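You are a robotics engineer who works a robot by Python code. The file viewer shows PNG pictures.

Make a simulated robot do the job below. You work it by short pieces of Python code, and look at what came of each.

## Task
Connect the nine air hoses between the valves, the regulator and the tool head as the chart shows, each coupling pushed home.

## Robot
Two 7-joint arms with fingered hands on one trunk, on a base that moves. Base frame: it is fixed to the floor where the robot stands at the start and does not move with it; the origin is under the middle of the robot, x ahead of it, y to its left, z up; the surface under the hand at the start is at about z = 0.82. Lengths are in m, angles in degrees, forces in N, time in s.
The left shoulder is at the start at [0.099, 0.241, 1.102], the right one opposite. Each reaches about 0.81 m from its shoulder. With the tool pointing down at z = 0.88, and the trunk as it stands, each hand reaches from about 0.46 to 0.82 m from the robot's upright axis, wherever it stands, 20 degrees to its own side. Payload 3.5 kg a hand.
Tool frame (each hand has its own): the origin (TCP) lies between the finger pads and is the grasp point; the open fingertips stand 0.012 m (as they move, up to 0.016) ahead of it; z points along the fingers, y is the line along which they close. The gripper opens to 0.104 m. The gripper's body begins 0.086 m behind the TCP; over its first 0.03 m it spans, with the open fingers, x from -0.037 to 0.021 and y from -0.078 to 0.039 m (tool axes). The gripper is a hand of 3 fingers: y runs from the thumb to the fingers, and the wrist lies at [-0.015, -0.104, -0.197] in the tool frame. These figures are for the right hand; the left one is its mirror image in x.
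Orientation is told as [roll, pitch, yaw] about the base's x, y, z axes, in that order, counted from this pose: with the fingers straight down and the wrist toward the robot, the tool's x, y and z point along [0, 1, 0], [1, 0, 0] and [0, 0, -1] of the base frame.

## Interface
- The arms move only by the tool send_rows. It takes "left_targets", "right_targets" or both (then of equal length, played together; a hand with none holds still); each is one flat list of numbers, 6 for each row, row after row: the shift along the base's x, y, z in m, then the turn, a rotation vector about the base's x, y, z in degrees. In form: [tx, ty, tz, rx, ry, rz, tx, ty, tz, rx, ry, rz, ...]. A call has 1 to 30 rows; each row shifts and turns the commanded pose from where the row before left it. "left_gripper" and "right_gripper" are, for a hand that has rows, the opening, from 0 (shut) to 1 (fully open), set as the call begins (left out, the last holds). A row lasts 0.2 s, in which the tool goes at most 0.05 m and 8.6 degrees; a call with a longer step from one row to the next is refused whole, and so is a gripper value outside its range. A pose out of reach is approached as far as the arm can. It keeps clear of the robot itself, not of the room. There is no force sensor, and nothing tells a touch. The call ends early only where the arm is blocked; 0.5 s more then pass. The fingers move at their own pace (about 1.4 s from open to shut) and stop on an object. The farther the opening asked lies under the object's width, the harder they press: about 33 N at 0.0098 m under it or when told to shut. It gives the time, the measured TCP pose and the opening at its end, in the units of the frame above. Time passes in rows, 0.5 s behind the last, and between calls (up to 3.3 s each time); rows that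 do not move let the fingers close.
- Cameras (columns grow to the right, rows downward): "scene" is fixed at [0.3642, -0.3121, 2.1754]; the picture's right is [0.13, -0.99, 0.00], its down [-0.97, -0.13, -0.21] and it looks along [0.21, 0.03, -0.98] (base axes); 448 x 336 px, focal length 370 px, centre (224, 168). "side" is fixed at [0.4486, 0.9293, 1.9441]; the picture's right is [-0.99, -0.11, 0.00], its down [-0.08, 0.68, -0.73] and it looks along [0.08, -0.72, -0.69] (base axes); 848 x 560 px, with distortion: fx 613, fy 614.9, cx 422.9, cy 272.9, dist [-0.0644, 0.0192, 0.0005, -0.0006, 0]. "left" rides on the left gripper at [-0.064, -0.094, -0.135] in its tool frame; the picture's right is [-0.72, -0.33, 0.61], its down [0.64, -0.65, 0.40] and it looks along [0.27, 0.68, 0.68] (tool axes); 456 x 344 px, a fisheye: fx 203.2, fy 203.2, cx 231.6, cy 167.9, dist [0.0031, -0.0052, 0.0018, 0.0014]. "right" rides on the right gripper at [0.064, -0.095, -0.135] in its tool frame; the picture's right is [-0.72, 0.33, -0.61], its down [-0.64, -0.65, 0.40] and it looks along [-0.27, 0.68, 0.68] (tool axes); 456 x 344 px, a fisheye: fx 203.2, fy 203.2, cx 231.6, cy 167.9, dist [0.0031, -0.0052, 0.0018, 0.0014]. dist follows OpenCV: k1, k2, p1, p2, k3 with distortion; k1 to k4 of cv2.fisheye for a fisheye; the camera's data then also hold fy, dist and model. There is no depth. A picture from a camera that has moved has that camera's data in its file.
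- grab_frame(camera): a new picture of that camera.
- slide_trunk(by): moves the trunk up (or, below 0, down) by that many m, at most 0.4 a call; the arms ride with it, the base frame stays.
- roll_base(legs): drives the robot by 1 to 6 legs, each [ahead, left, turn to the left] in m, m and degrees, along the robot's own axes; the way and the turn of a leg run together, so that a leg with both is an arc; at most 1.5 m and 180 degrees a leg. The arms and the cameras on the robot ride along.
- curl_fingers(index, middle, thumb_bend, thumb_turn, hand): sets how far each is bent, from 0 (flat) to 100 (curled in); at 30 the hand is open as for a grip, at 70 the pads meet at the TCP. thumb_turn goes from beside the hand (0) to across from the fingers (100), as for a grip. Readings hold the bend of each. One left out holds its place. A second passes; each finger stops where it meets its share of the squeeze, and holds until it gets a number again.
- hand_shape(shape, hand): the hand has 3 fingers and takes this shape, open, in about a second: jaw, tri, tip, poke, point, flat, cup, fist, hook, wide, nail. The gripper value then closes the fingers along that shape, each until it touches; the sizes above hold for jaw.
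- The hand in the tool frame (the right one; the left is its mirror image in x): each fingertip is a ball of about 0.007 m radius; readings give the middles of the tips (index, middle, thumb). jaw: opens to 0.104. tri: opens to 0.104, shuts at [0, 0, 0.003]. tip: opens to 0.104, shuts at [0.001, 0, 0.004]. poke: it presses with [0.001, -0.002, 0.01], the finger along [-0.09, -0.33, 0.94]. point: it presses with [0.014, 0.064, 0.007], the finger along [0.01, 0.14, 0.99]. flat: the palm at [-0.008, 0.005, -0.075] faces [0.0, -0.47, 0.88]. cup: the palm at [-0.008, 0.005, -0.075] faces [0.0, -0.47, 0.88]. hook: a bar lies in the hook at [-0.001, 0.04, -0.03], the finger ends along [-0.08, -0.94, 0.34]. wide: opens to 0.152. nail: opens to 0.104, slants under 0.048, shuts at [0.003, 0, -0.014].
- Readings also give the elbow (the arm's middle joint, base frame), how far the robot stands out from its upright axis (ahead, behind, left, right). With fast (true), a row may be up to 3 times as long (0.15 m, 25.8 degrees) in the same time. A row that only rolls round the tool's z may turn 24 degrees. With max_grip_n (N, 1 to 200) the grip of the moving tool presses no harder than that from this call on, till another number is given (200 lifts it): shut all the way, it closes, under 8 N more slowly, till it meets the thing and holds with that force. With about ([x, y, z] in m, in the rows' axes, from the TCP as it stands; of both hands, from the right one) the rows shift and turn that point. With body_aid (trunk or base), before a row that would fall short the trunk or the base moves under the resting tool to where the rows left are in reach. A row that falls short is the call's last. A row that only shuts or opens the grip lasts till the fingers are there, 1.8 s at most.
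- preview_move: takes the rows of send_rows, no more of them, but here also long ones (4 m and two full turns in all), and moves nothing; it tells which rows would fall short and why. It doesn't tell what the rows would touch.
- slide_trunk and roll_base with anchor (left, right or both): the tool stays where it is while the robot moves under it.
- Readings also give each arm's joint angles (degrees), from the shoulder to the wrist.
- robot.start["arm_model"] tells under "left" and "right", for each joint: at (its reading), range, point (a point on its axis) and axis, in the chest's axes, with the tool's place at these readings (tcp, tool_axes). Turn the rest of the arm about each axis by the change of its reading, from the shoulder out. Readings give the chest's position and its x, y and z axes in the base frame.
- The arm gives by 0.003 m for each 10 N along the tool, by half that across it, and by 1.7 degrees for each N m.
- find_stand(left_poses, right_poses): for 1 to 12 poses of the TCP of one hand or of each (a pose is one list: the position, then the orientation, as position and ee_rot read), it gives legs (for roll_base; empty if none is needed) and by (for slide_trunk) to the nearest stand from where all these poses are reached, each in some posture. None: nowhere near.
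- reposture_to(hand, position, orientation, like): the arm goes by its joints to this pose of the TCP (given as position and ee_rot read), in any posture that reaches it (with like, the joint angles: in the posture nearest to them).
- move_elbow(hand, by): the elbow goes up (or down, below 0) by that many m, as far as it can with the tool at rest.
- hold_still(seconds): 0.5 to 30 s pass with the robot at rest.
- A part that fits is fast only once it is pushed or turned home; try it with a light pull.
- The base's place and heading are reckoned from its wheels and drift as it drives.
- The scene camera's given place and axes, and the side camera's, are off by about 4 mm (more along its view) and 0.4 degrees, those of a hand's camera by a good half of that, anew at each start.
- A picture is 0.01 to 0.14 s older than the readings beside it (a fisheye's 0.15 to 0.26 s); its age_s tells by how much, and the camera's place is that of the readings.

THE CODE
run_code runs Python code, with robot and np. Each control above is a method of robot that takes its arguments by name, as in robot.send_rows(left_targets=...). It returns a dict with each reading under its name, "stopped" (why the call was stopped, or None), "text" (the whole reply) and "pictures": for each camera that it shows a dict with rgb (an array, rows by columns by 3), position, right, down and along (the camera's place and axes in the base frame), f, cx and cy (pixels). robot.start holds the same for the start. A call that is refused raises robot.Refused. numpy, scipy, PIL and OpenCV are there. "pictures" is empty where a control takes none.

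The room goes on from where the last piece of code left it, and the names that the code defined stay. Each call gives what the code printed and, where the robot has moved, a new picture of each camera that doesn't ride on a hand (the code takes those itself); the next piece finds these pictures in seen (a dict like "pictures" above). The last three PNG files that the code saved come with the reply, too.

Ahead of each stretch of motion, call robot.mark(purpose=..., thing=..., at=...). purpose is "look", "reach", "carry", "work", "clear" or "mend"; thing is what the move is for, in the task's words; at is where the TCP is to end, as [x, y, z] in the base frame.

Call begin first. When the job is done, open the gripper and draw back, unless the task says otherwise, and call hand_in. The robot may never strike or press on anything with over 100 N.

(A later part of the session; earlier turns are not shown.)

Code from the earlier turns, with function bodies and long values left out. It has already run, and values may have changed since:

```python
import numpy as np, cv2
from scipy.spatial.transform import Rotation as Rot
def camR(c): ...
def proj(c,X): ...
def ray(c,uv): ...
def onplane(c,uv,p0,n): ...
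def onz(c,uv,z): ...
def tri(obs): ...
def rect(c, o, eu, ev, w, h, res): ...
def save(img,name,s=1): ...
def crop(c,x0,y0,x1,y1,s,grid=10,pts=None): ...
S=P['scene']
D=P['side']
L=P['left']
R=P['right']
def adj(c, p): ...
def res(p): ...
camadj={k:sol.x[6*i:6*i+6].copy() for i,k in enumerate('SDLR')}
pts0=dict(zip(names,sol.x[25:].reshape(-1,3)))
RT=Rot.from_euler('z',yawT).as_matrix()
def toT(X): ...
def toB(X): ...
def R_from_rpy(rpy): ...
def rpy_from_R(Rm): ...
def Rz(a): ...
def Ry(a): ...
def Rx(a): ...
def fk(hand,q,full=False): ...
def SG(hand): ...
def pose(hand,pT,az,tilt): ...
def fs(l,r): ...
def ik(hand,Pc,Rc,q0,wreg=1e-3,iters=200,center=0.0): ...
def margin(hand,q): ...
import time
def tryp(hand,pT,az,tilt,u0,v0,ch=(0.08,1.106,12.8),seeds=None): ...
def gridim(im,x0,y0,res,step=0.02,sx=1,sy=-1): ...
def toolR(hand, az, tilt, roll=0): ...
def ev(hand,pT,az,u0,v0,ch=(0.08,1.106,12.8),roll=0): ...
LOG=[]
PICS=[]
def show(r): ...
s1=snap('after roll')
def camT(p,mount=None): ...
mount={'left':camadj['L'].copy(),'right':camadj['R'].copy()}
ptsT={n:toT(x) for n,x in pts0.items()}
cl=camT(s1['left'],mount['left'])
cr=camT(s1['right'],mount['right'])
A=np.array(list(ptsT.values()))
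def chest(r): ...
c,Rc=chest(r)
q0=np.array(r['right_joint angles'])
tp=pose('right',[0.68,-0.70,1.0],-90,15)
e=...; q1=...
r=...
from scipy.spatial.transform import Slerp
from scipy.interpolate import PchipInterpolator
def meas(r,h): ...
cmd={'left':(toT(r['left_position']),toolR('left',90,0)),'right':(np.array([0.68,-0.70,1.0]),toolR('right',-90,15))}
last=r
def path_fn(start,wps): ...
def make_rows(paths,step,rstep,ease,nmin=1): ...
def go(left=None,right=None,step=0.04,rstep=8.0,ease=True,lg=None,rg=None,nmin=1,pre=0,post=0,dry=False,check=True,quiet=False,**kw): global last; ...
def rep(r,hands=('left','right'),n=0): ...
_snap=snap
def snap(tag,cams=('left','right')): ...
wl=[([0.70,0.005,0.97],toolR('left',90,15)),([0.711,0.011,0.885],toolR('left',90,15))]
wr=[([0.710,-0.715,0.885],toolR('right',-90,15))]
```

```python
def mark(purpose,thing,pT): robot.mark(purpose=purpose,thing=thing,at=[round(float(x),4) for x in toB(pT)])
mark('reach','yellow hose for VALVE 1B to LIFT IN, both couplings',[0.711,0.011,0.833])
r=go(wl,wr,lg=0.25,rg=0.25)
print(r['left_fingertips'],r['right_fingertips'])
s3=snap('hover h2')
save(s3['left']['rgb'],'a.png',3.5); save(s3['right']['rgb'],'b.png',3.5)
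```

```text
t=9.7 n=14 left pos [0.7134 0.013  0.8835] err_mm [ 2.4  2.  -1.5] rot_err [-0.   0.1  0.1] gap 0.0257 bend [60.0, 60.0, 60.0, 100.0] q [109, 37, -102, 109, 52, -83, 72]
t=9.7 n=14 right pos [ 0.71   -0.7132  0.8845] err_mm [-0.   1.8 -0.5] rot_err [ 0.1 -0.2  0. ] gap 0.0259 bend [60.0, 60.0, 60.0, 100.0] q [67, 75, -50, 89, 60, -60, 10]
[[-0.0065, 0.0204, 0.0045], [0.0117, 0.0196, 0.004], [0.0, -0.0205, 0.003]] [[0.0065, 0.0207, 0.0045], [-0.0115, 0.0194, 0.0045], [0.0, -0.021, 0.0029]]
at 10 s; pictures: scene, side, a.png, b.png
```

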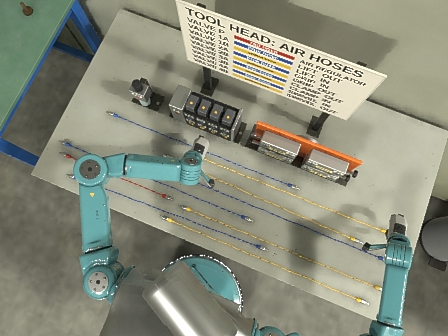

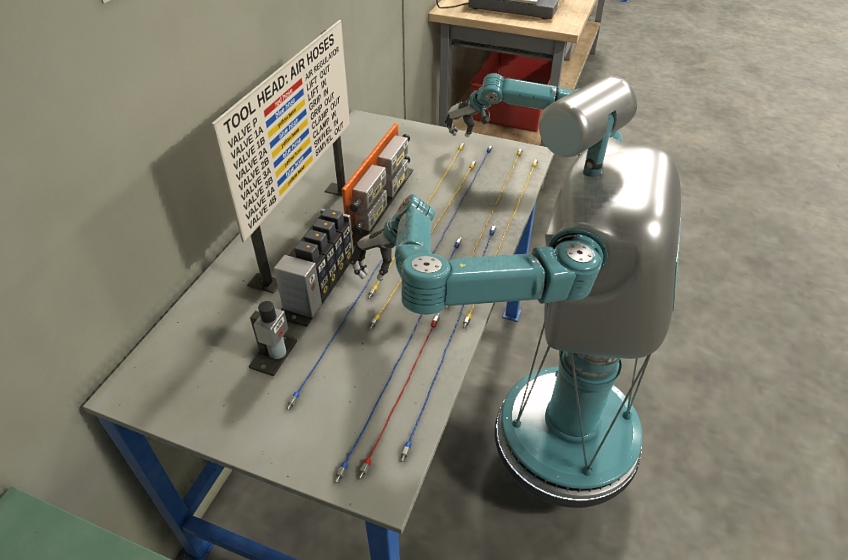

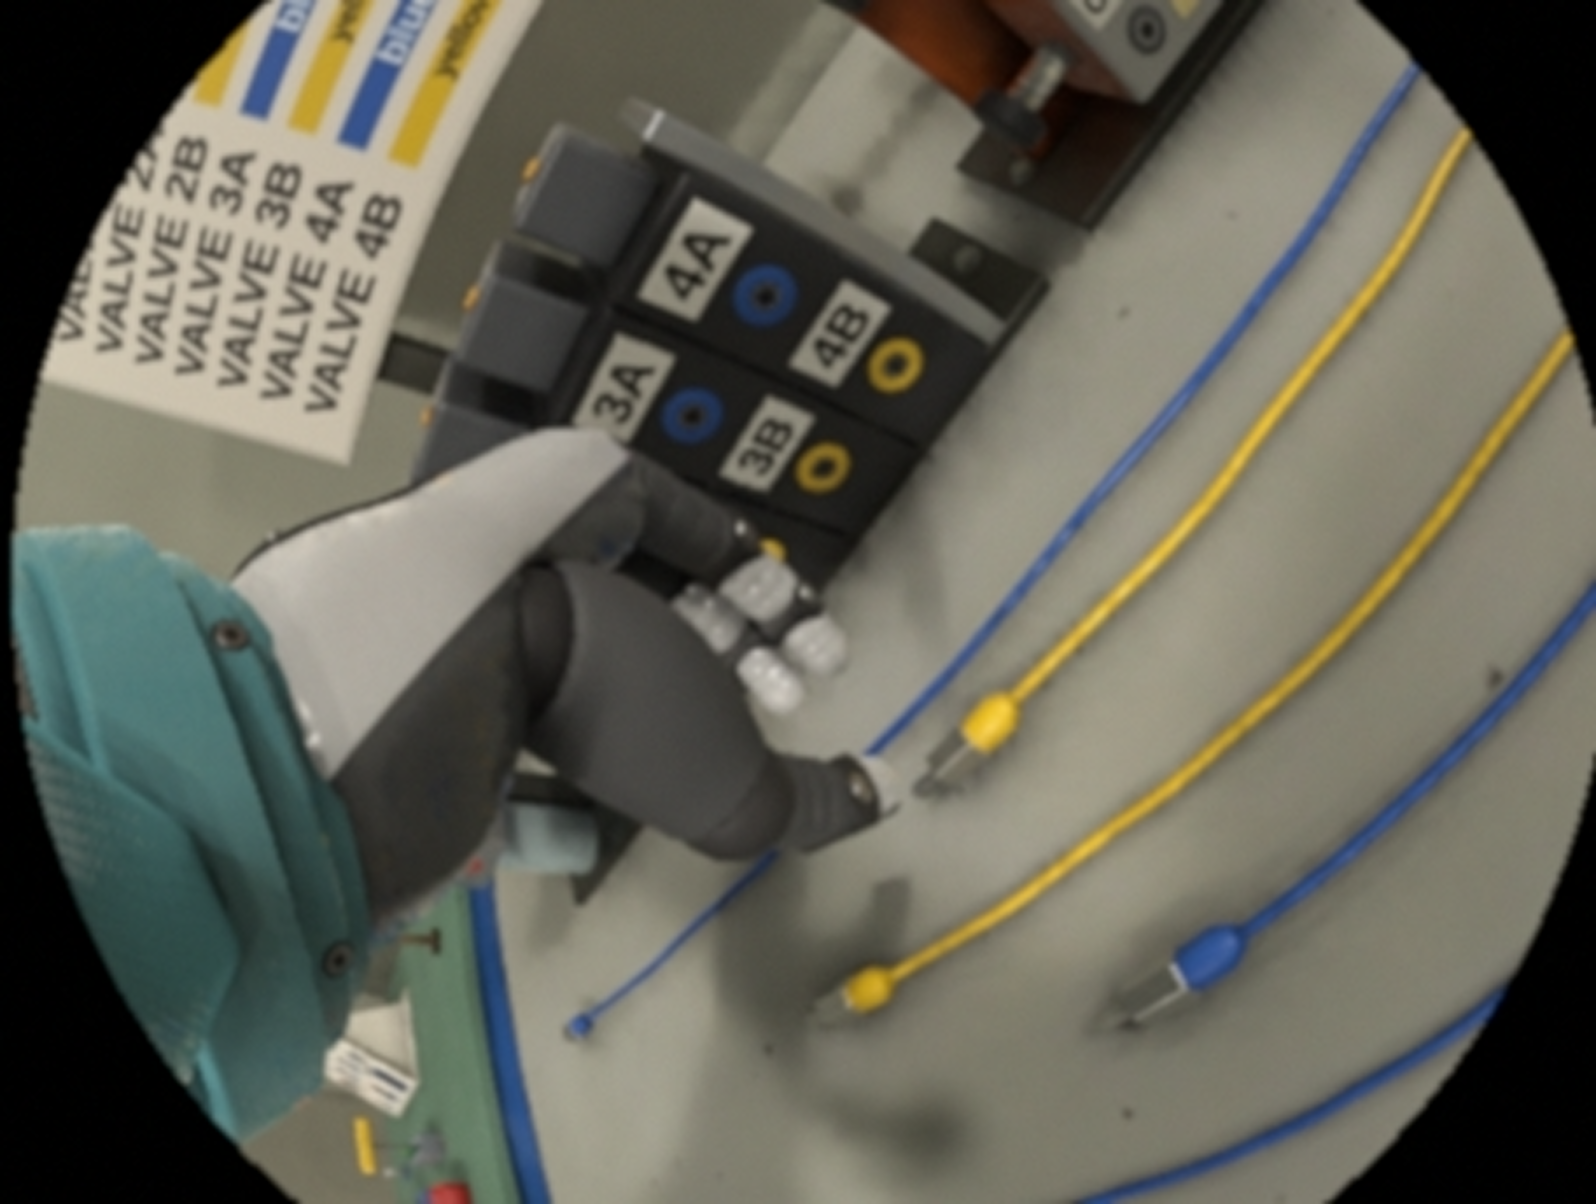

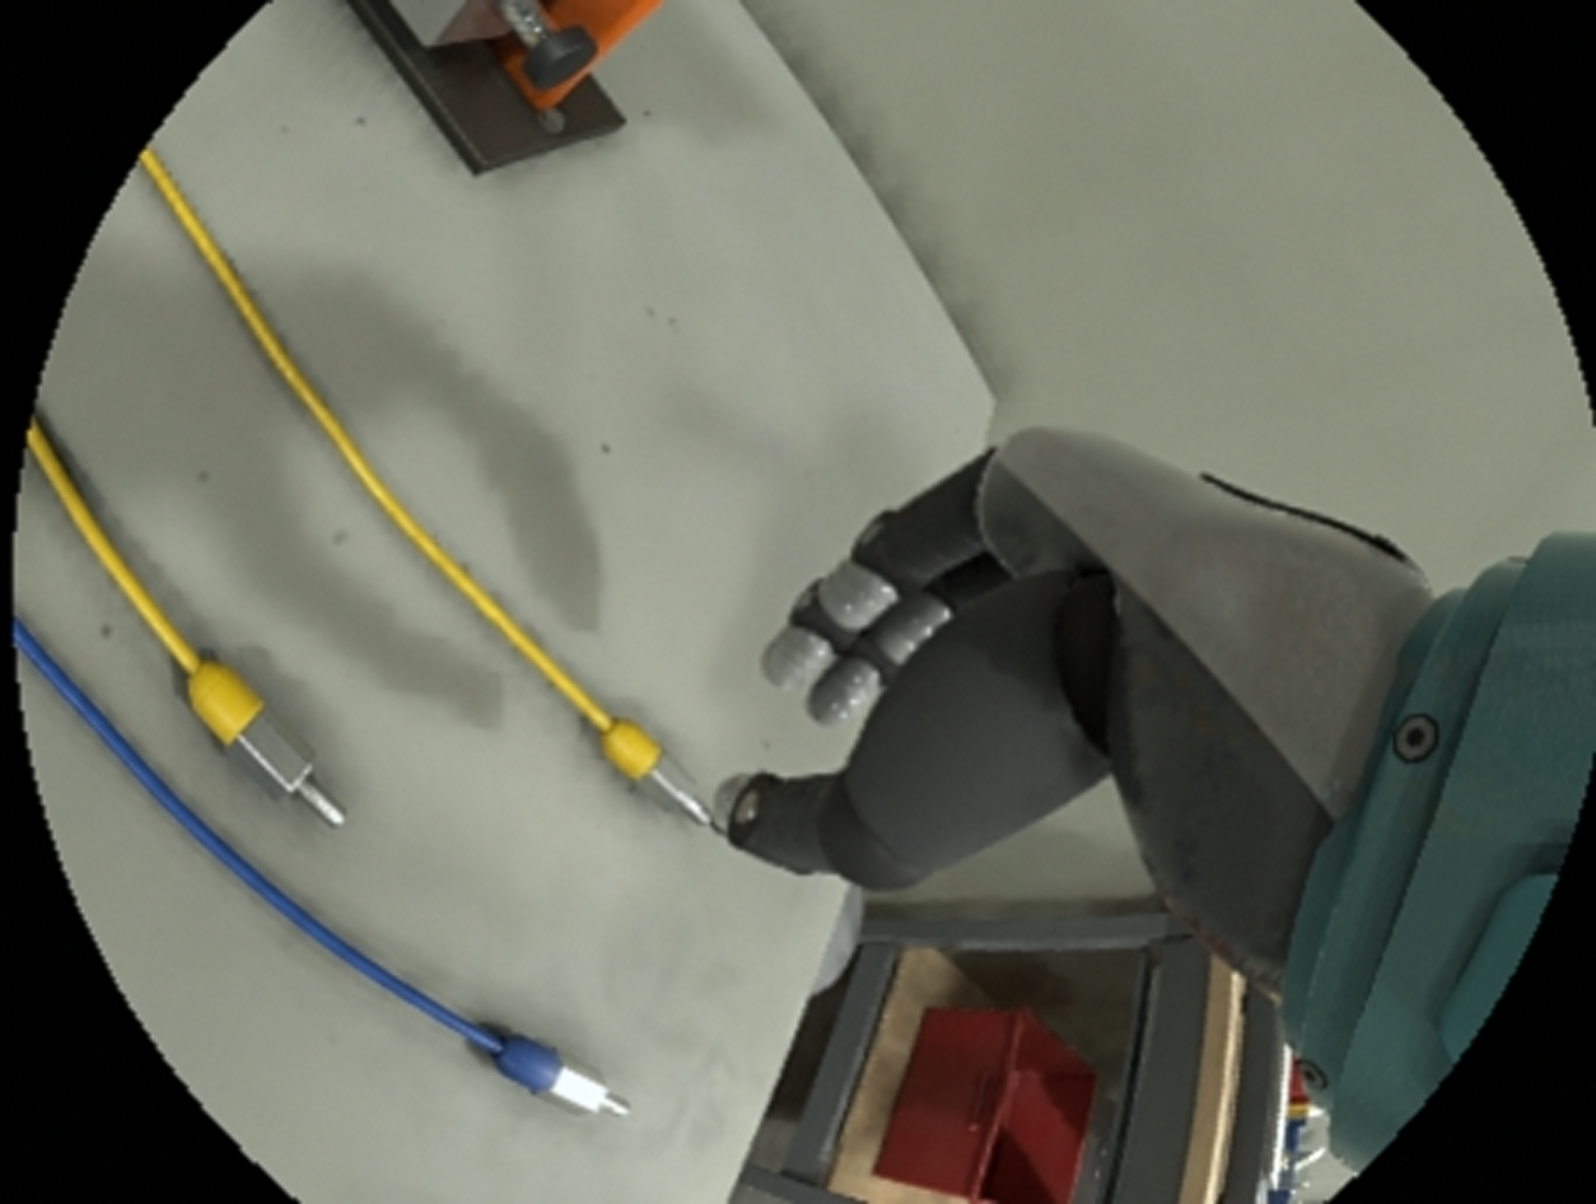

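```python
def snap_avg(tag,cams=('left','right'),n=4):
    out=snap(tag,cams)
    for c in cams:
        acc=out[c]['rgb'].astype(np.float32)
        for i in range(n-1): acc+=robot.grab_frame(camera=c)['pictures'][c]['rgb']
        out[c]['rgb']=np.clip(acc/n+0.5,0,255).astype(np.uint8)
    return out
s3b=snap_avg('hover h2 avg')
print(np.abs(s3b['left']['rgb'].astype(int)-s3['left']['rgb']).mean(), s3b['left']['position'],s3['left']['position'])
cl=camT(s3b['left'],mount['left']); cr=camT(s3b['right'],mount['right'])
save(np.vstack([np.hstack([crop(cr,45,180,110,245,12,5),crop(cr,160,190,225,255,12,5)]),np.hstack([crop(cr,130,275,195,340,12,5),crop(cl,305,245,370,310,12,5)])]),'a.png')
save(gridim(rect(cl,[0.8115,0.06,1.0],[0,-1,0],[0,0,-1],0.30,0.19,0.0002),0.06,1.0,0.0002,step=0.01,sx=-1),'b.png')
save(np.hstack([crop(cl,190,150,310,250,7,5),crop(cr,146,150,266,250,7,5)]),'c.png')
```

```text
1.1040497926016593 [ 0.5771 -0.2364  0.9964] [ 0.5771 -0.2364  0.9964]
at 10 s; pictures: a.png, b.png, c.png
```

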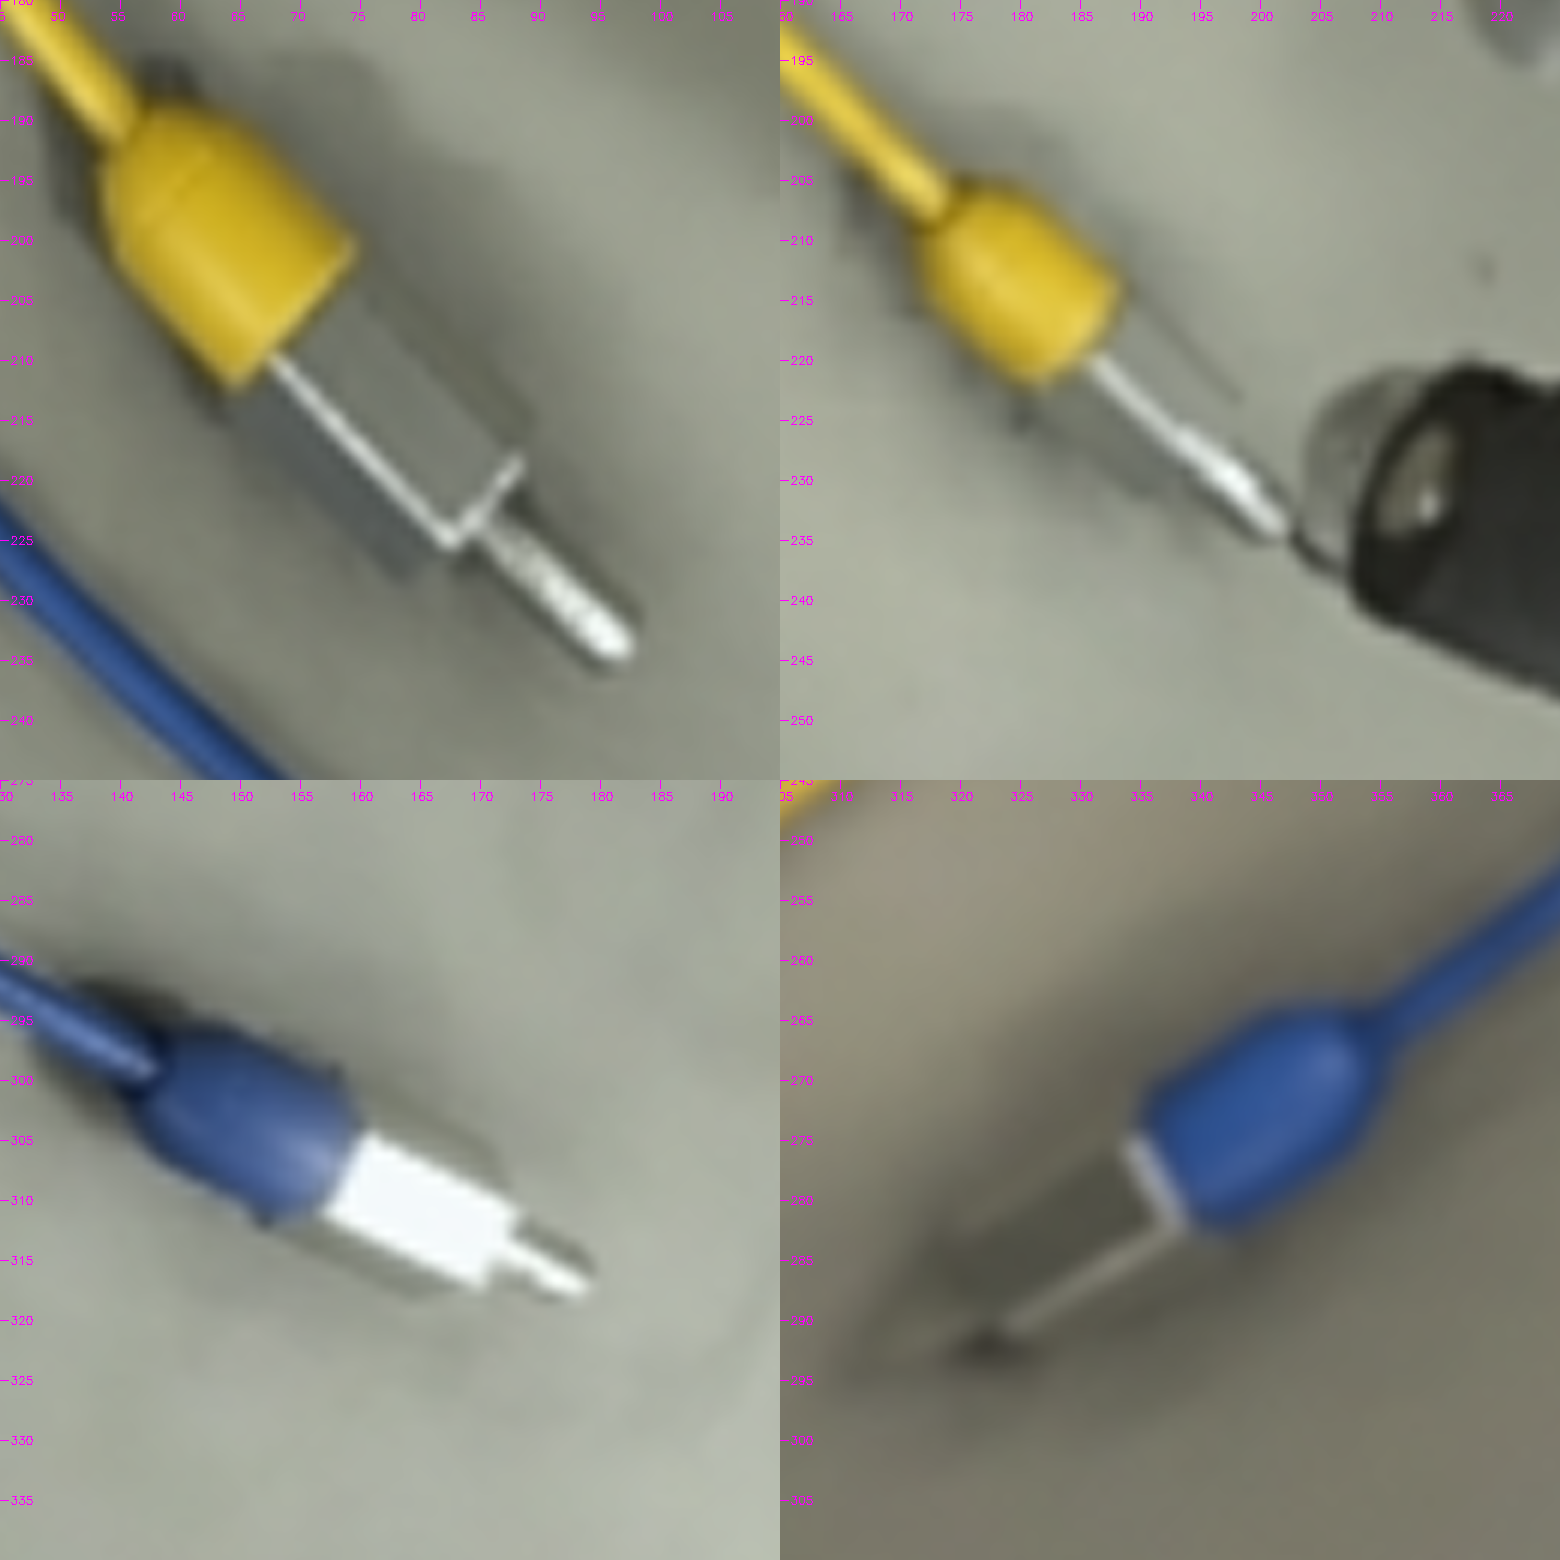

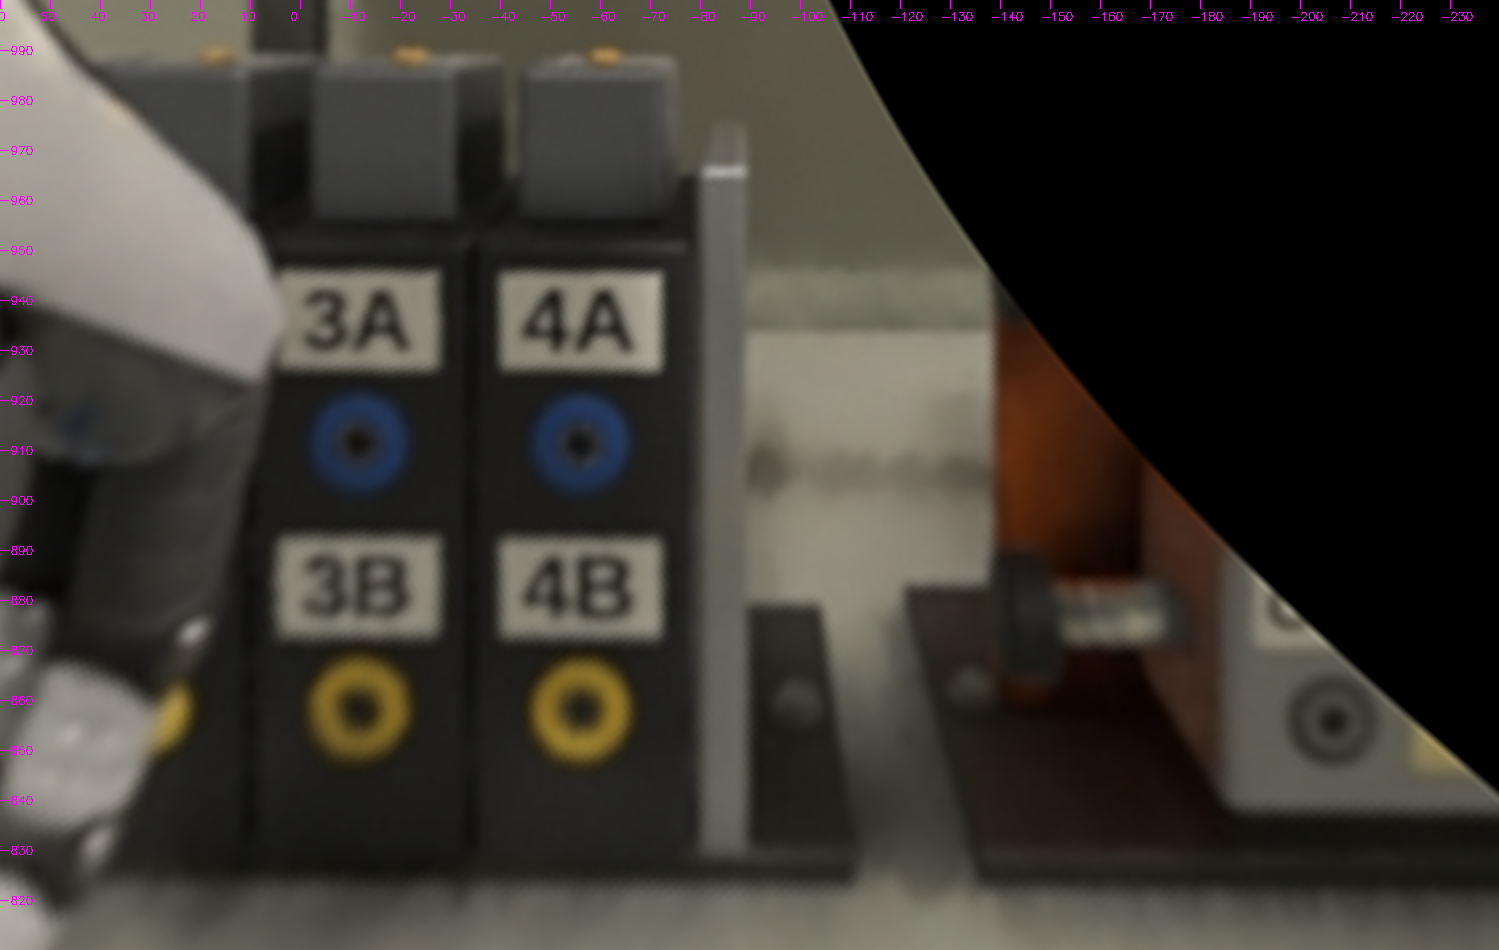

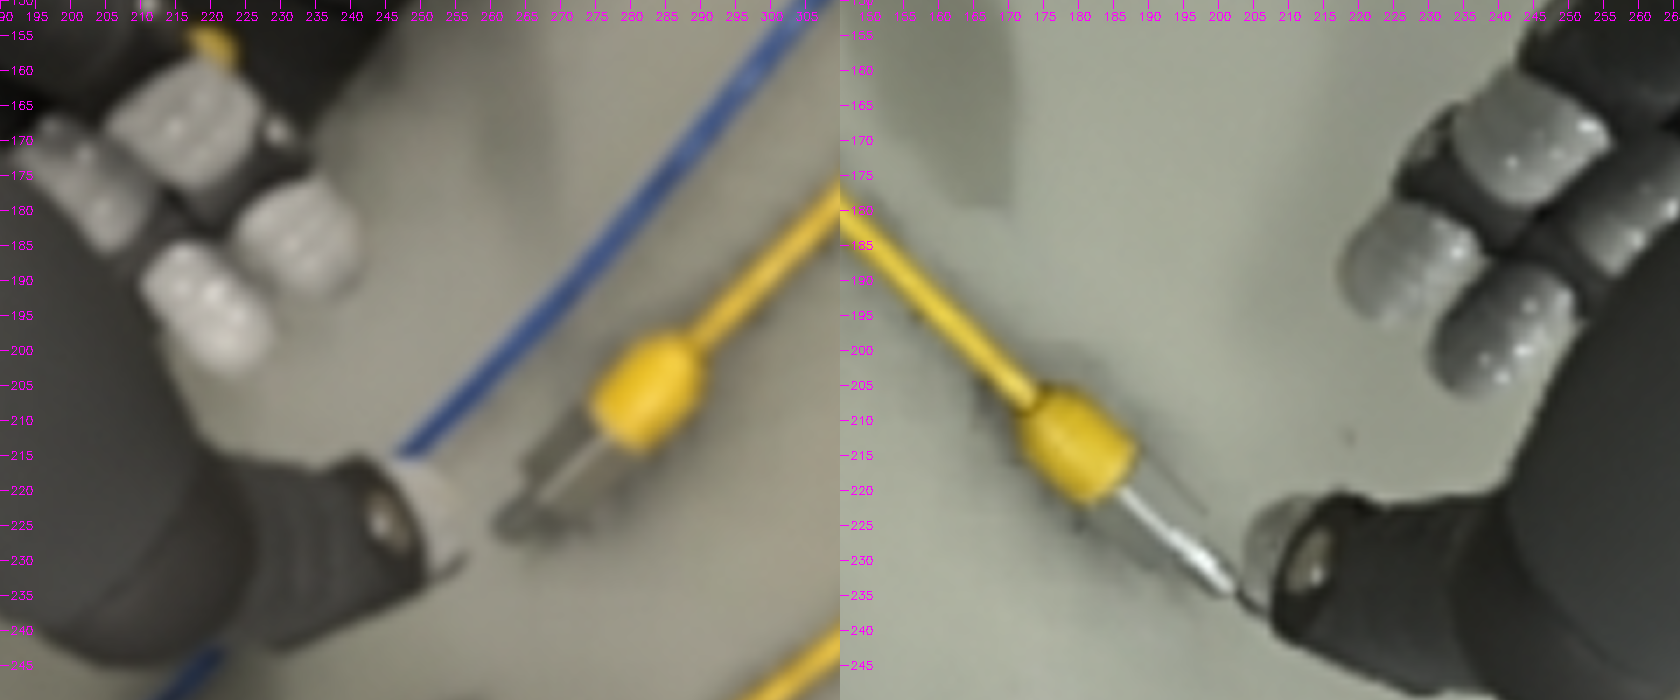

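```python
ims=[]
for c_,n in [(cr,'h3r'),(cr,'h2r'),(cr,'h4r'),(cl,'h2l'),(cl,'h4l'),(cl,'h3l')]:
    c0=ptsT[n]; s_=1 if n[-1]=='l' else -1
    ims.append(gridim(rect(c_,c0+[0.02,0.05*s_,0],[0,-s_,0],[-1,0,0],0.085,0.04,0.00011),-0.05,0.02,0.00011,step=0.005))
save(np.vstack([np.hstack([ims[i],ims[i+3]]) for i in range(3)]),'a.png')
def chroma(rgb,col):
    f=rgb.astype(np.float32); R_,G_,B_=f[...,0],f[...,1],f[...,2]; s=R_+G_+B_+30
    if col=='Y': return ((R_+G_)/2-B_)/s
    if col=='B': return (B_-(R_+G_)/2)/s
    return (R_-(G_+B_)/2)/s
hcol={1:'B',2:'Y',3:'Y',4:'B',5:'B',6:'R',7:'Y',8:'B',9:'Y'}
print(chroma(cr['rgb'],'Y')[196:206,48:80:2].round(2))
print([(p['id'],p['name'],p['tag']) for p in PICS])
```

```text
[[0.03 0.04 0.1  0.24 0.33 0.33 0.36 0.36 0.36 0.35 0.33 0.22 0.08 0.03 0.03 0.03]
 [0.03 0.04 0.09 0.22 0.32 0.31 0.34 0.35 0.36 0.36 0.34 0.28 0.14 0.05 0.03 0.03]
 [0.03 0.04 0.07 0.22 0.31 0.31 0.32 0.34 0.36 0.36 0.35 0.32 0.21 0.08 0.03 0.03]
 [0.03 0.03 0.06 0.22 0.31 0.32 0.3  0.33 0.35 0.35 0.35 0.34 0.27 0.14 0.04 0.03]
 [0.03 0.03 0.05 0.2  0.3  0.31 0.29 0.31 0.34 0.35 0.35 0.35 0.32 0.17 0.06 0.03]
 [0.04 0.03 0.04 0.17 0.29 0.32 0.29 0.29 0.33 0.34 0.35 0.35 0.33 0.18 0.06 0.03]
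 [0.03 0.03 0.03 0.12 0.25 0.32 0.3  0.27 0.31 0.33 0.34 0.35 0.3  0.17 0.05 0.03]
 [0.04 0.03 0.03 0.08 0.2  0.31 0.31 0.27 0.28 0.32 0.34 0.34 0.24 0.15 0.05 0.04]
 [0.04 0.03 0.03 0.05 0.16 0.27 0.32 0.28 0.26 0.3  0.33 0.3  0.21 0.08 0.04 0.04]
 [0.04 0.03 0.03 0.04 0.1  0.22 0.31 0.3  0.25 0.28 0.31 0.25 0.18 0.05 0.03 0.04]]
[(0, 'left', 'after roll'), (1, 'right', 'after roll'), (2, 'right', 'right repostured'), (3, 'left', 'hover h2'), (4, 'right', 'hover h2'), (5, 'left', 'hover h2 avg'), (6, 'right', 'hover h2 avg')]
at 10 s; pictures: a.png
```

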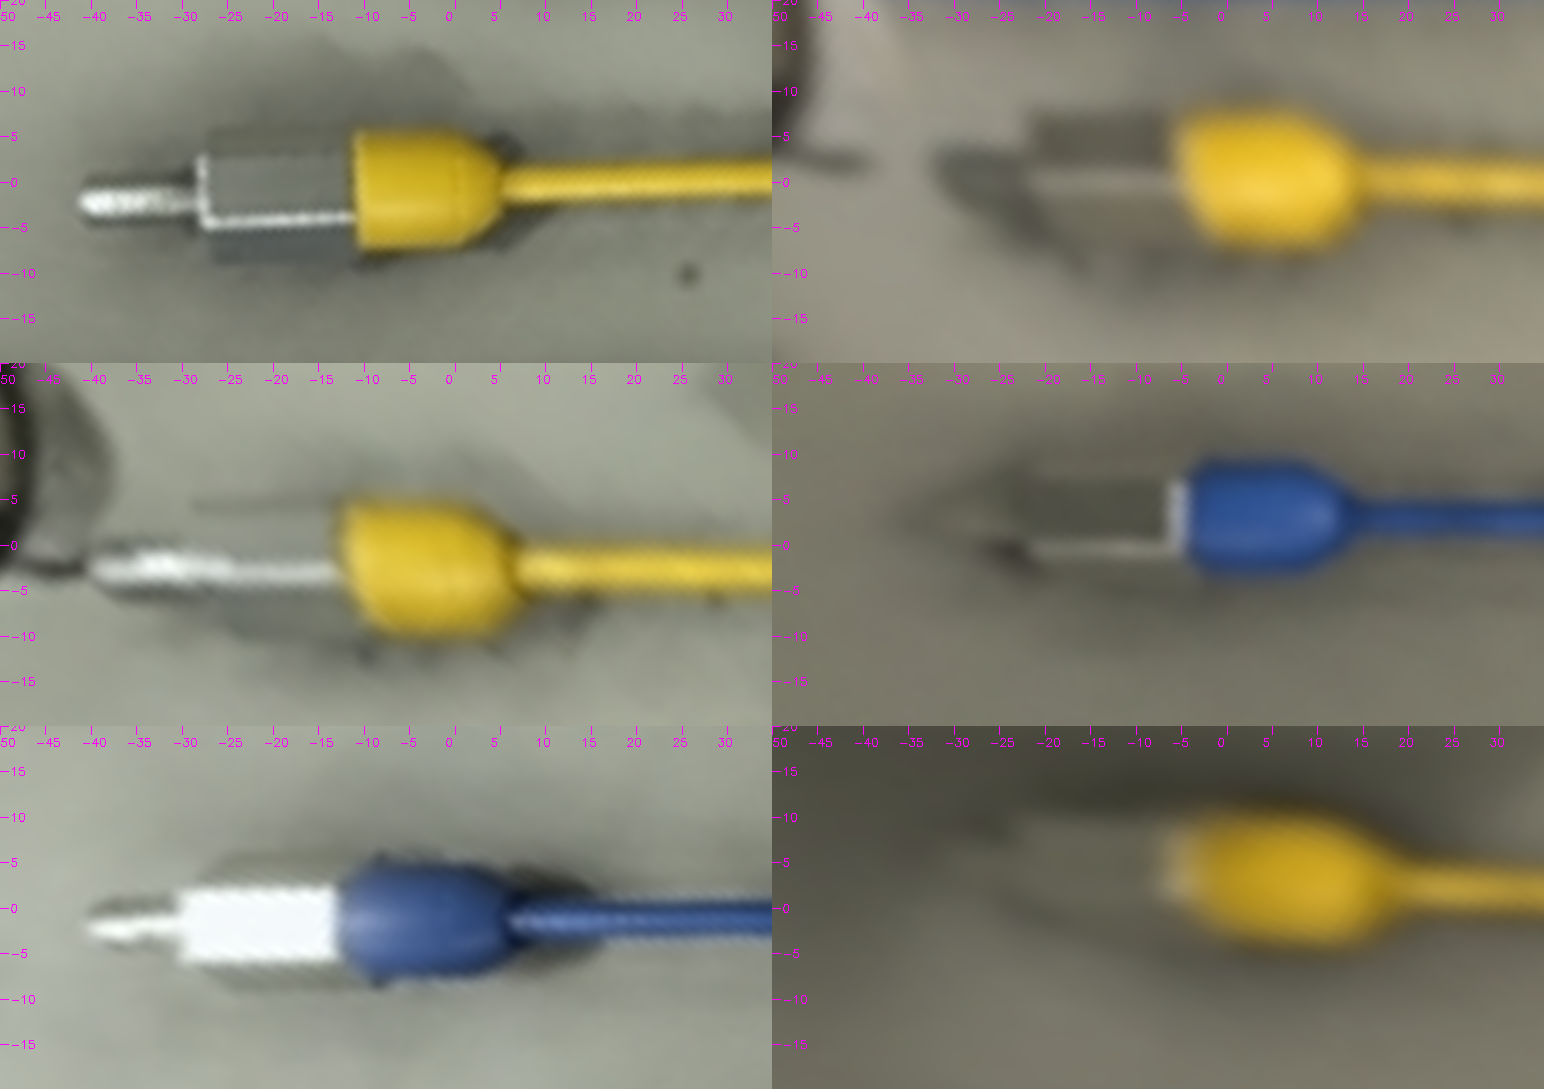

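```python
lib4=r'''
from scipy import ndimage as ndi
from scipy.optimize import minimize
def rays(c,uv):
    uv=np.asarray(uv,float); m=c.get('model'); f=c['f']; fy=c.get('fy',f)
    x=(uv[...,0]-c['cx'])/f; y=(uv[...,1]-c['cy'])/fy
    if m=='fisheye':
        td=np.hypot(x,y)+1e-12; th=td; k=c['dist']
        for i in range(8): th=td/(1+k[0]*th**2+k[1]*th**4+k[2]*th**6+k[3]*th**8)
        d=np.stack([np.sin(th)*x/td,np.sin(th)*y/td,np.cos(th)],-1)
    else:
        if m=='radial':
            k1,k2,p1,p2,k3=c['dist']; x0,y0=x,y
            for i in range(8):
                r2=x*x+y*y; q=1+k1*r2+k2*r2**2+k3*r2**3
                x,y=(x0-2*p1*x*y-p2*(r2+2*x*x))/q,(y0-p1*(r2+2*y*y)-2*p2*x*y)/q
        d=np.stack([x,y,np.ones_like(x)],-1); d/=np.linalg.norm(d,axis=-1,keepdims=True)
    return d@camR(c)
def frame(d):
    d=np.asarray(d,float)/np.linalg.norm(d); e1=np.cross([0,0,1.],d); e1/=np.linalg.norm(e1); return d,e1,np.cross(d,e1)
def revol(o,d,prof,n=24,ph=0):
    d,e1,e2=frame(d); a=np.arange(n)*2*np.pi/n+ph
    return np.vstack([o+s*d+r*(np.cos(a)[:,None]*e1+np.sin(a)[:,None]*e2) for s,r in prof])
# plug: origin at the collar/hexagon joint, d toward the nose
COL=[(0,.0065),(-.0105,.0065),(-.0135,.0055),(-.016,.0036)]; HEX=[(0,.0074),(.017,.0074)]; NOSE=[(.017,.003),(.030,.003),(.031,.002)]; HOSE=[(-.016,.002),(-.034,.002)]
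def hullmask(c,X,x0,y0,w,h,ss):
    uv=(proj(c,X)-[x0,y0]+0.5)*ss-0.5
    hl=cv2.convexHull(np.round(uv*16).astype(np.int32)); m=np.zeros((h*ss,w*ss),np.uint8)
    cv2.fillConvexPoly(m,hl,255,cv2.LINE_8,4); return m.astype(np.float32)/255
def chroma(rgb,col):
    f=rgb.astype(np.float32); R_,G_,B_=f[...,0],f[...,1],f[...,2]
    if col=='Y': return ((R_+G_)/2-B_)
    if col=='B': return (B_-(R_+G_)/2)
    return (R_-(G_+B_)/2)
def fit_shift(tm,img,w,ss,sig,rad):
    # tm: list of supersampled masks ; img: h x w x k ; returns best shift in px and the fit quality
    tb=[ndi.gaussian_filter(t,sig*ss) for t in tm]; h,wd=img.shape[:2]
    yy,xx=np.mgrid[0:h,0:wd]; sel=w>0; yy=yy[sel]; xx=xx[sel]; Y=img[sel].reshape(sel.sum(),-1); ww=w[sel][:,None]
    tot=(((Y-(Y*ww).sum(0)/ww.sum())*ww)**2).sum()+1e-9
    def cost(d,full=False):
        co=[(yy-d[1]+0.5)*ss-0.5,(xx-d[0]+0.5)*ss-0.5]
        A=np.stack([ndi.map_coordinates(t,co,order=1,mode='nearest') for t in tb]+[np.ones(len(yy))],1)*ww
        k=np.linalg.lstsq(A,Y*ww,rcond=None)[0]; e=((A@k-Y*ww)**2).sum()/tot
        return (e,k) if full else e
    g=np.arange(-rad,rad+0.1,1.0); best=min(((cost((a,b)),a,b) for a in g for b in g))
    o=minimize(cost,best[1:],method='Nelder-Mead',options=dict(xatol=0.01,fatol=1e-7,initial_simplex=np.array(best[1:])+np.array([[0,0],[.5,0],[0,.5]])))
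    return o.x,1-o.fun,cost(o.x,True)[1]
def inview(c,uv,m=6):
    H,W=c['rgb'].shape[:2]
    if not(m<uv[0]<W-m and m<uv[1]<H-m): return False
    if c.get('model')=='fisheye' and np.hypot(uv[0]-c['cx'],uv[1]-c['cy'])>226-m: return False
    return True
def find_collar(c,o,d,col,rad=4,sig=1.1):
    d=np.asarray(d,float); cen=proj(c,o-0.007*d)
    if not inview(c,cen): return None
    uv=proj(c,revol(o,d,COL)); pad=rad+4; H,W=c['rgb'].shape[:2]
    x0,y0=np.maximum(np.floor(uv.min(0)).astype(int)-pad,0); x1,y1=np.minimum(np.ceil(uv.max(0)).astype(int)+pad,[W,H]); w,h=x1-x0,y1-y0; ss=6
    mc=hullmask(c,revol(o,d,COL),x0,y0,w,h,ss); mh=hullmask(c,revol(o,d,[(-.016,.002),(-.06,.002)]),x0,y0,w,h,ss)
    if (c['position']-o)@d>0: mc=mc*(1-hullmask(c,revol(o,d,HEX,6),x0,y0,w,h,ss))
    img=chroma(c['rgb'][y0:y1,x0:x1],col)
    sh,q,k=fit_shift([np.maximum(mc,mh)],img,np.ones((h,w)),ss,sig,rad)
    if k[0,0]<8: q=0
    return cen+sh,q
def find_ring(c,X,rad=4,sig=0.9,hole=True):
    X=np.asarray(X,float); cen=proj(c,X)
    if not inview(c,cen) or c['position'][0]>X[0]-0.02: return None
    uv=proj(c,revol(X,[1,0,0],[(0,0.0125)])); pad=rad+2; H,W=c['rgb'].shape[:2]
    x0,y0=np.maximum(np.floor(uv.min(0)).astype(int)-pad,0); x1,y1=np.minimum(np.ceil(uv.max(0)).astype(int)+pad,[W,H]); w,h=x1-x0,y1-y0; ss=6
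    ms=[hullmask(c,revol(X,[1,0,0],[(0,r)],32),x0,y0,w,h,ss) for r in(0.010,0.0052,0.0032)]
    img=c['rgb'][y0:y1,x0:x1].astype(np.float32); sh=np.zeros(2)
    for it in range(2):
        wm=hullmask(c,revol(X,[1,0,0],[(0,0.013)],32),x0-sh[0],y0-sh[1],w,h,1)
        s_,q,k=fit_shift(ms,img,wm,ss,sig,rad if it==0 else 0) if it==0 else fit_near(ms,img,wm,ss,sig,sh)
        sh=s_
    return cen+sh,q
def fit_near(ms,img,wm,ss,sig,sh):
    ms=[ndi.shift(m,(sh[1]*ss,sh[0]*ss),order=1) for m in ms]
    s_,q,k=fit_shift(ms,img,wm,ss,sig,1); return sh+s_,q,k
'''
open('lib4.py','w').write(lib4); exec(lib4)
# first guesses, in the present frame
ports={'AIR':[0.8115,0.286,0.915],'P':[0.8115,0.133,0.915]}
for i in range(4):
    ports[f'{i+1}A']=[0.8115,0.0826-0.045*i,0.915]; ports[f'{i+1}B']=[0.8115,0.0826-0.045*i,0.860]
for nm,v,z in[('GRIP',-0.204,0.935),('CLAMP',-0.204,0.857),('SWIVEL',-0.374,0.935),('LIFT',-0.374,0.857)]:
    ports[nm+' OUT']=[0.8115,v,z]; ports[nm+' IN']=[0.8115,v-0.09,z]
ports={k:np.array(v) for k,v in ports.items()}
pdir={f'h{h}{e}':np.array([0,1. if e=='l' else -1.,0]) for h in range(1,10) for e in 'lr'}
for h in (3,8):
    d=ptsT[f'h{h}l']-ptsT[f'h{h}r']; d/=np.linalg.norm(d); pdir[f'h{h}l']=d; pdir[f'h{h}r']=-d
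views={'S0':dict(c=camT(S),mount='S',epoch=0),'D0':dict(c=camT(D),mount='D',epoch=0),'L0':dict(c=camT(L),mount='left',epoch=0),'R0':dict(c=camT(R),mount='right',epoch=0)}
for i in (0,1,2,5,6): views[f'p{i}']=dict(c=camT(PICS[i]),mount=PICS[i]['name'],epoch=1)
mount['S']=camadj['S']; mount['D']=camadj['D']
t=time.time()
for vn,v in views.items():
    c=adj(v['c'],mount[v['mount']]); sh=np.array([0.0,-0.003,0]) if v['epoch'] else np.zeros(3); v['obs']={}
    for n in pdir:
        o=find_collar(c,ptsT[n]+sh+0.007*pdir[n],pdir[n],hcol[int(n[1])],rad=3 if v['epoch']==0 else 5)
        if o and o[1]>0.75: v['obs'][n]=o
    if vn not in('S0','D0'):
      for n,X in ports.items():
        o=find_ring(c,X+sh,rad=2 if v['epoch']==0 else 3)
        if o and o[1]>0.6: v['obs'][n]=o
    print(vn,{n:(np.round(o[0]-proj(c,{**ptsT,**ports}[n]+sh),1).tolist(),round(o[1],2)) for n,o in v['obs'].items()})
print(time.time()-t)
```

```text
S0 {'h1l': ([0.2, 0.3], np.float64(0.98)), 'h2l': ([-0.1, 0.2], np.float64(0.85)), 'h2r': ([-0.1, -0.0], np.float64(0.96)), 'h3l': ([0.1, 0.1], np.float64(0.9)), 'h3r': ([0.0, -0.0], np.float64(0.83)), 'h4l': ([-0.1, 0.2], np.float64(0.84)), 'h4r': ([0.3, 0.3], np.float64(0.94)), 'h5l': ([0.1, 0.2], np.float64(0.97)), 'h5r': ([0.3, 0.3], np.float64(0.96)), 'h6l': ([0.1, 0.3], np.float64(0.91)), 'h6r': ([0.5, 0.4], np.float64(0.94)), 'h7l': ([-0.1, 0.1], np.float64(0.91)), 'h7r': ([-0.3, -0.1], np.float64(0.94)), 'h9l': ([0.1, 0.3], np.float64(0.86)), 'h9r': ([-0.2, -0.1], np.float64(0.94))}
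D0 {'h1l': ([-0.3, 1.1], np.float64(0.97)), 'h2l': ([-0.3, 0.9], np.float64(0.8)), 'h3l': ([-0.7, 0.9], np.float64(0.93)), 'h4l': ([-0.3, 1.1], np.float64(0.84)), 'h5l': ([-0.2, 0.9], np.float64(0.99)), 'h5r': ([-0.1, 0.3], np.float64(0.98)), 'h6l': ([-0.2, 1.1], np.float64(0.98)), 'h6r': ([-0.0, 0.4], np.float64(0.97)), 'h7l': ([-0.3, 1.1], np.float64(0.95)), 'h8l': ([-0.4, 1.6], np.float64(0.98)), 'h9l': ([-0.2, 1.1], np.float64(0.78))}
L0 {'h1l': ([0.1, 0.1], np.float64(0.97)), 'h2l': ([-0.2, 0.4], np.float64(0.85)), 'h3l': ([-0.3, -0.1], np.float64(0.97)), 'h4l': ([-0.5, 0.5], np.float64(0.85)), 'h5r': ([-0.1, 0.3], np.float64(0.96)), 'h6r': ([0.5, -0.3], np.float64(0.94)), 'h7l': ([-0.6, 0.1], np.float64(0.95)), 'h9l': ([-0.5, 0.1], np.float64(0.88)), 'AIR': ([0.3, 0.0], np.float64(0.89)), 'P': ([0.3, 0.3], np.float64(0.86)), '1A': ([0.4, -1.4], np.float64(0.61)), '1B': ([-1.4, -2.2], np.float64(0.61)), 'GRIP OUT': ([-0.2, 0.7], np.float64(0.63)), 'GRIP IN': ([-0.0, 0.2], np.float64(0.76)), 'CLAMP IN': ([-0.4, 0.1], np.float64(0.62)), 'SWIVEL OUT': ([-0.1, 0.8], np.float64(0.77))}
R0 {'h1l': ([0.1, 0.1], np.float64(0.97)), 'h2l': ([-0.1, 0.1], np.float64(0.85)), 'h2r': ([-0.8, -0.0], np.float64(0.96)), 'h3l': ([0.1, 0.0], np.float64(0.98)), 'h3r': ([-0.5, -0.0], np.float64(0.82)), 'h4l': ([-0.0, 0.4], np.float64(0.9)), 'h4r': ([-0.7, 0.2], np.float64(0.98)), 'h5r': ([0.1, 0.6], np.float64(0.98)), 'h6r': ([0.3, 0.9], np.float64(0.9)), 'h7l': ([-0.0, 0.2], np.float64(0.94)), 'h7r': ([-0.9, -0.1], np.float64(0.97)), 'h9l': ([0.0, 0.3], np.float64(0.89)), 'AIR': ([0.2, 0.2], np.float64(0.94)), 'P': ([0.1, 0.3], np.float64(0.83)), '1A': ([5.6, -7.4], np.float64(0.63)), '2A': ([6.7, -9.3], np.float64(0.8)), '4A': ([6.9, -9.1], np.float64(0.61)), 'GRIP OUT': ([-0.2, -0.1],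 np.float64(0.72)), 'GRIP IN': ([-0.3, 0.1], np.float64(0.76)), 'CLAMP OUT': ([-0.3, -0.1], np.float64(0.61)), 'SWIVEL OUT': ([-0.2, 0.1], np.float64(0.9)), 'SWIVEL IN': ([4.7, 3.3], np.float64(0.61))}
p0 {'h1l': ([0.2, -1.2], np.float64(0.94)), 'h2l': ([0.1, -0.8], np.float64(0.78)), 'h2r': ([-0.5, 1.2], np.float64(0.95)), 'h3r': ([-0.8, 0.9], np.float64(0.78)), 'h4l': ([-0.1, -0.8], np.float64(0.78)), 'h5l': ([0.3, -1.4], np.float64(0.76)), 'h5r': ([-0.2, -1.0], np.float64(0.91)), 'h6r': ([0.4, -1.5], np.float64(0.86)), 'h7l': ([-0.5, -1.0], np.float64(0.87)), 'h9l': ([-0.4, -1.0], np.float64(0.84)), 'AIR': ([0.8, -1.1], np.float64(0.63)), 'P': ([-2.9, 1.2], np.float64(0.69)), '1A': ([-0.9, 0.3], np.float64(0.76)), '1B': ([6.3, -2.9], np.float64(0.91)), '2A': ([-2.4, 2.5], np.float64(0.64)), '2B': ([-1.8, -2.3], np.float64(0.67)), '3A': ([-3.5, -3.5], np.float64(0.7)), '3B': ([-1.3, -2.0], np.float64(0.72)), '4B': ([-2.2, -2.7], np.float64(0.73)), 'GRIP OUT': ([0.1, -0.1], np.float64(0.84)), 'SWIVEL OUT': ([0.3, 1.1], np.float64(0.61)), 'SWIVEL IN': ([0.4, 0.9], np.float64(0.75))}
p1 {'h2r': ([-0.1, 0.2], np.float64(0.99)), 'h3r': ([0.3, -0.0], np.float64(0.82)), 'h4r': ([0.2, 0.5], np.float64(0.93)), 'h5r': ([1.3, 0.2], np.float64(0.88)), 'h7r': ([-0.7, -0.2], np.float64(0.96)), 'h9r': ([-0.5, -0.5], np.float64(0.98)), '1A': ([-2.7, 7.6], np.float64(0.68)), '3A': ([3.6, -6.0], np.float64(0.7)), 'GRIP OUT': ([0.9, -0.4], np.float64(0.88)), 'GRIP IN': ([0.4, -0.2], np.float64(0.8)), 'CLAMP OUT': ([0.7, -0.4], np.float64(0.89)), 'CLAMP IN': ([0.5, -0.3], np.float64(0.89)), 'SWIVEL OUT': ([0.5, 0.1], np.float64(0.8)), 'SWIVEL IN': ([0.2, 0.1], np.float64(0.82)), 'LIFT OUT': ([0.2, -0.0], np.float64(0.64)), 'LIFT IN': ([-0.1, 0.2], np.float64(0.61))}
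p2 {'h2r': ([-2.2, 1.4], np.float64(0.98)), 'h3r': ([-1.4, 1.4], np.float64(0.93)), 'h4r': ([-1.9, 1.7], np.float64(0.97)), 'h7r': ([-2.7, 0.6], np.float64(0.97)), 'SWIVEL IN': ([-1.7, -0.1], np.float64(0.91)), 'LIFT OUT': ([-1.5, -0.2], np.float64(0.86)), 'LIFT IN': ([-1.8, 0.3], np.float64(0.87))}
p5 {'h1l': ([1.7, -2.1], np.float64(0.92)), 'h2l': ([1.5, -1.6], np.float64(0.91)), 'h3l': ([2.0, -4.0], np.float64(0.97)), 'h4l': ([0.1, -4.0], np.float64(0.96)), '3A': ([3.3, -0.1], np.float64(0.95)), '3B': ([1.6, -0.5], np.float64(0.97)), '4A': ([3.2, 0.7], np.float64(0.93)), '4B': ([1.7, 0.2], np.float64(0.96)), 'CLAMP OUT': ([0.3, 0.9], np.float64(0.95))}
p6 {'h2r': ([-1.9, 1.4], np.float64(0.97)), 'h3r': ([0.0, 1.9], np.float64(0.96)), 'h4r': ([-1.6, 1.1], np.float64(0.94))}
6.6418070793151855
at 10 s; pictures: none, as the robot has not moved
```

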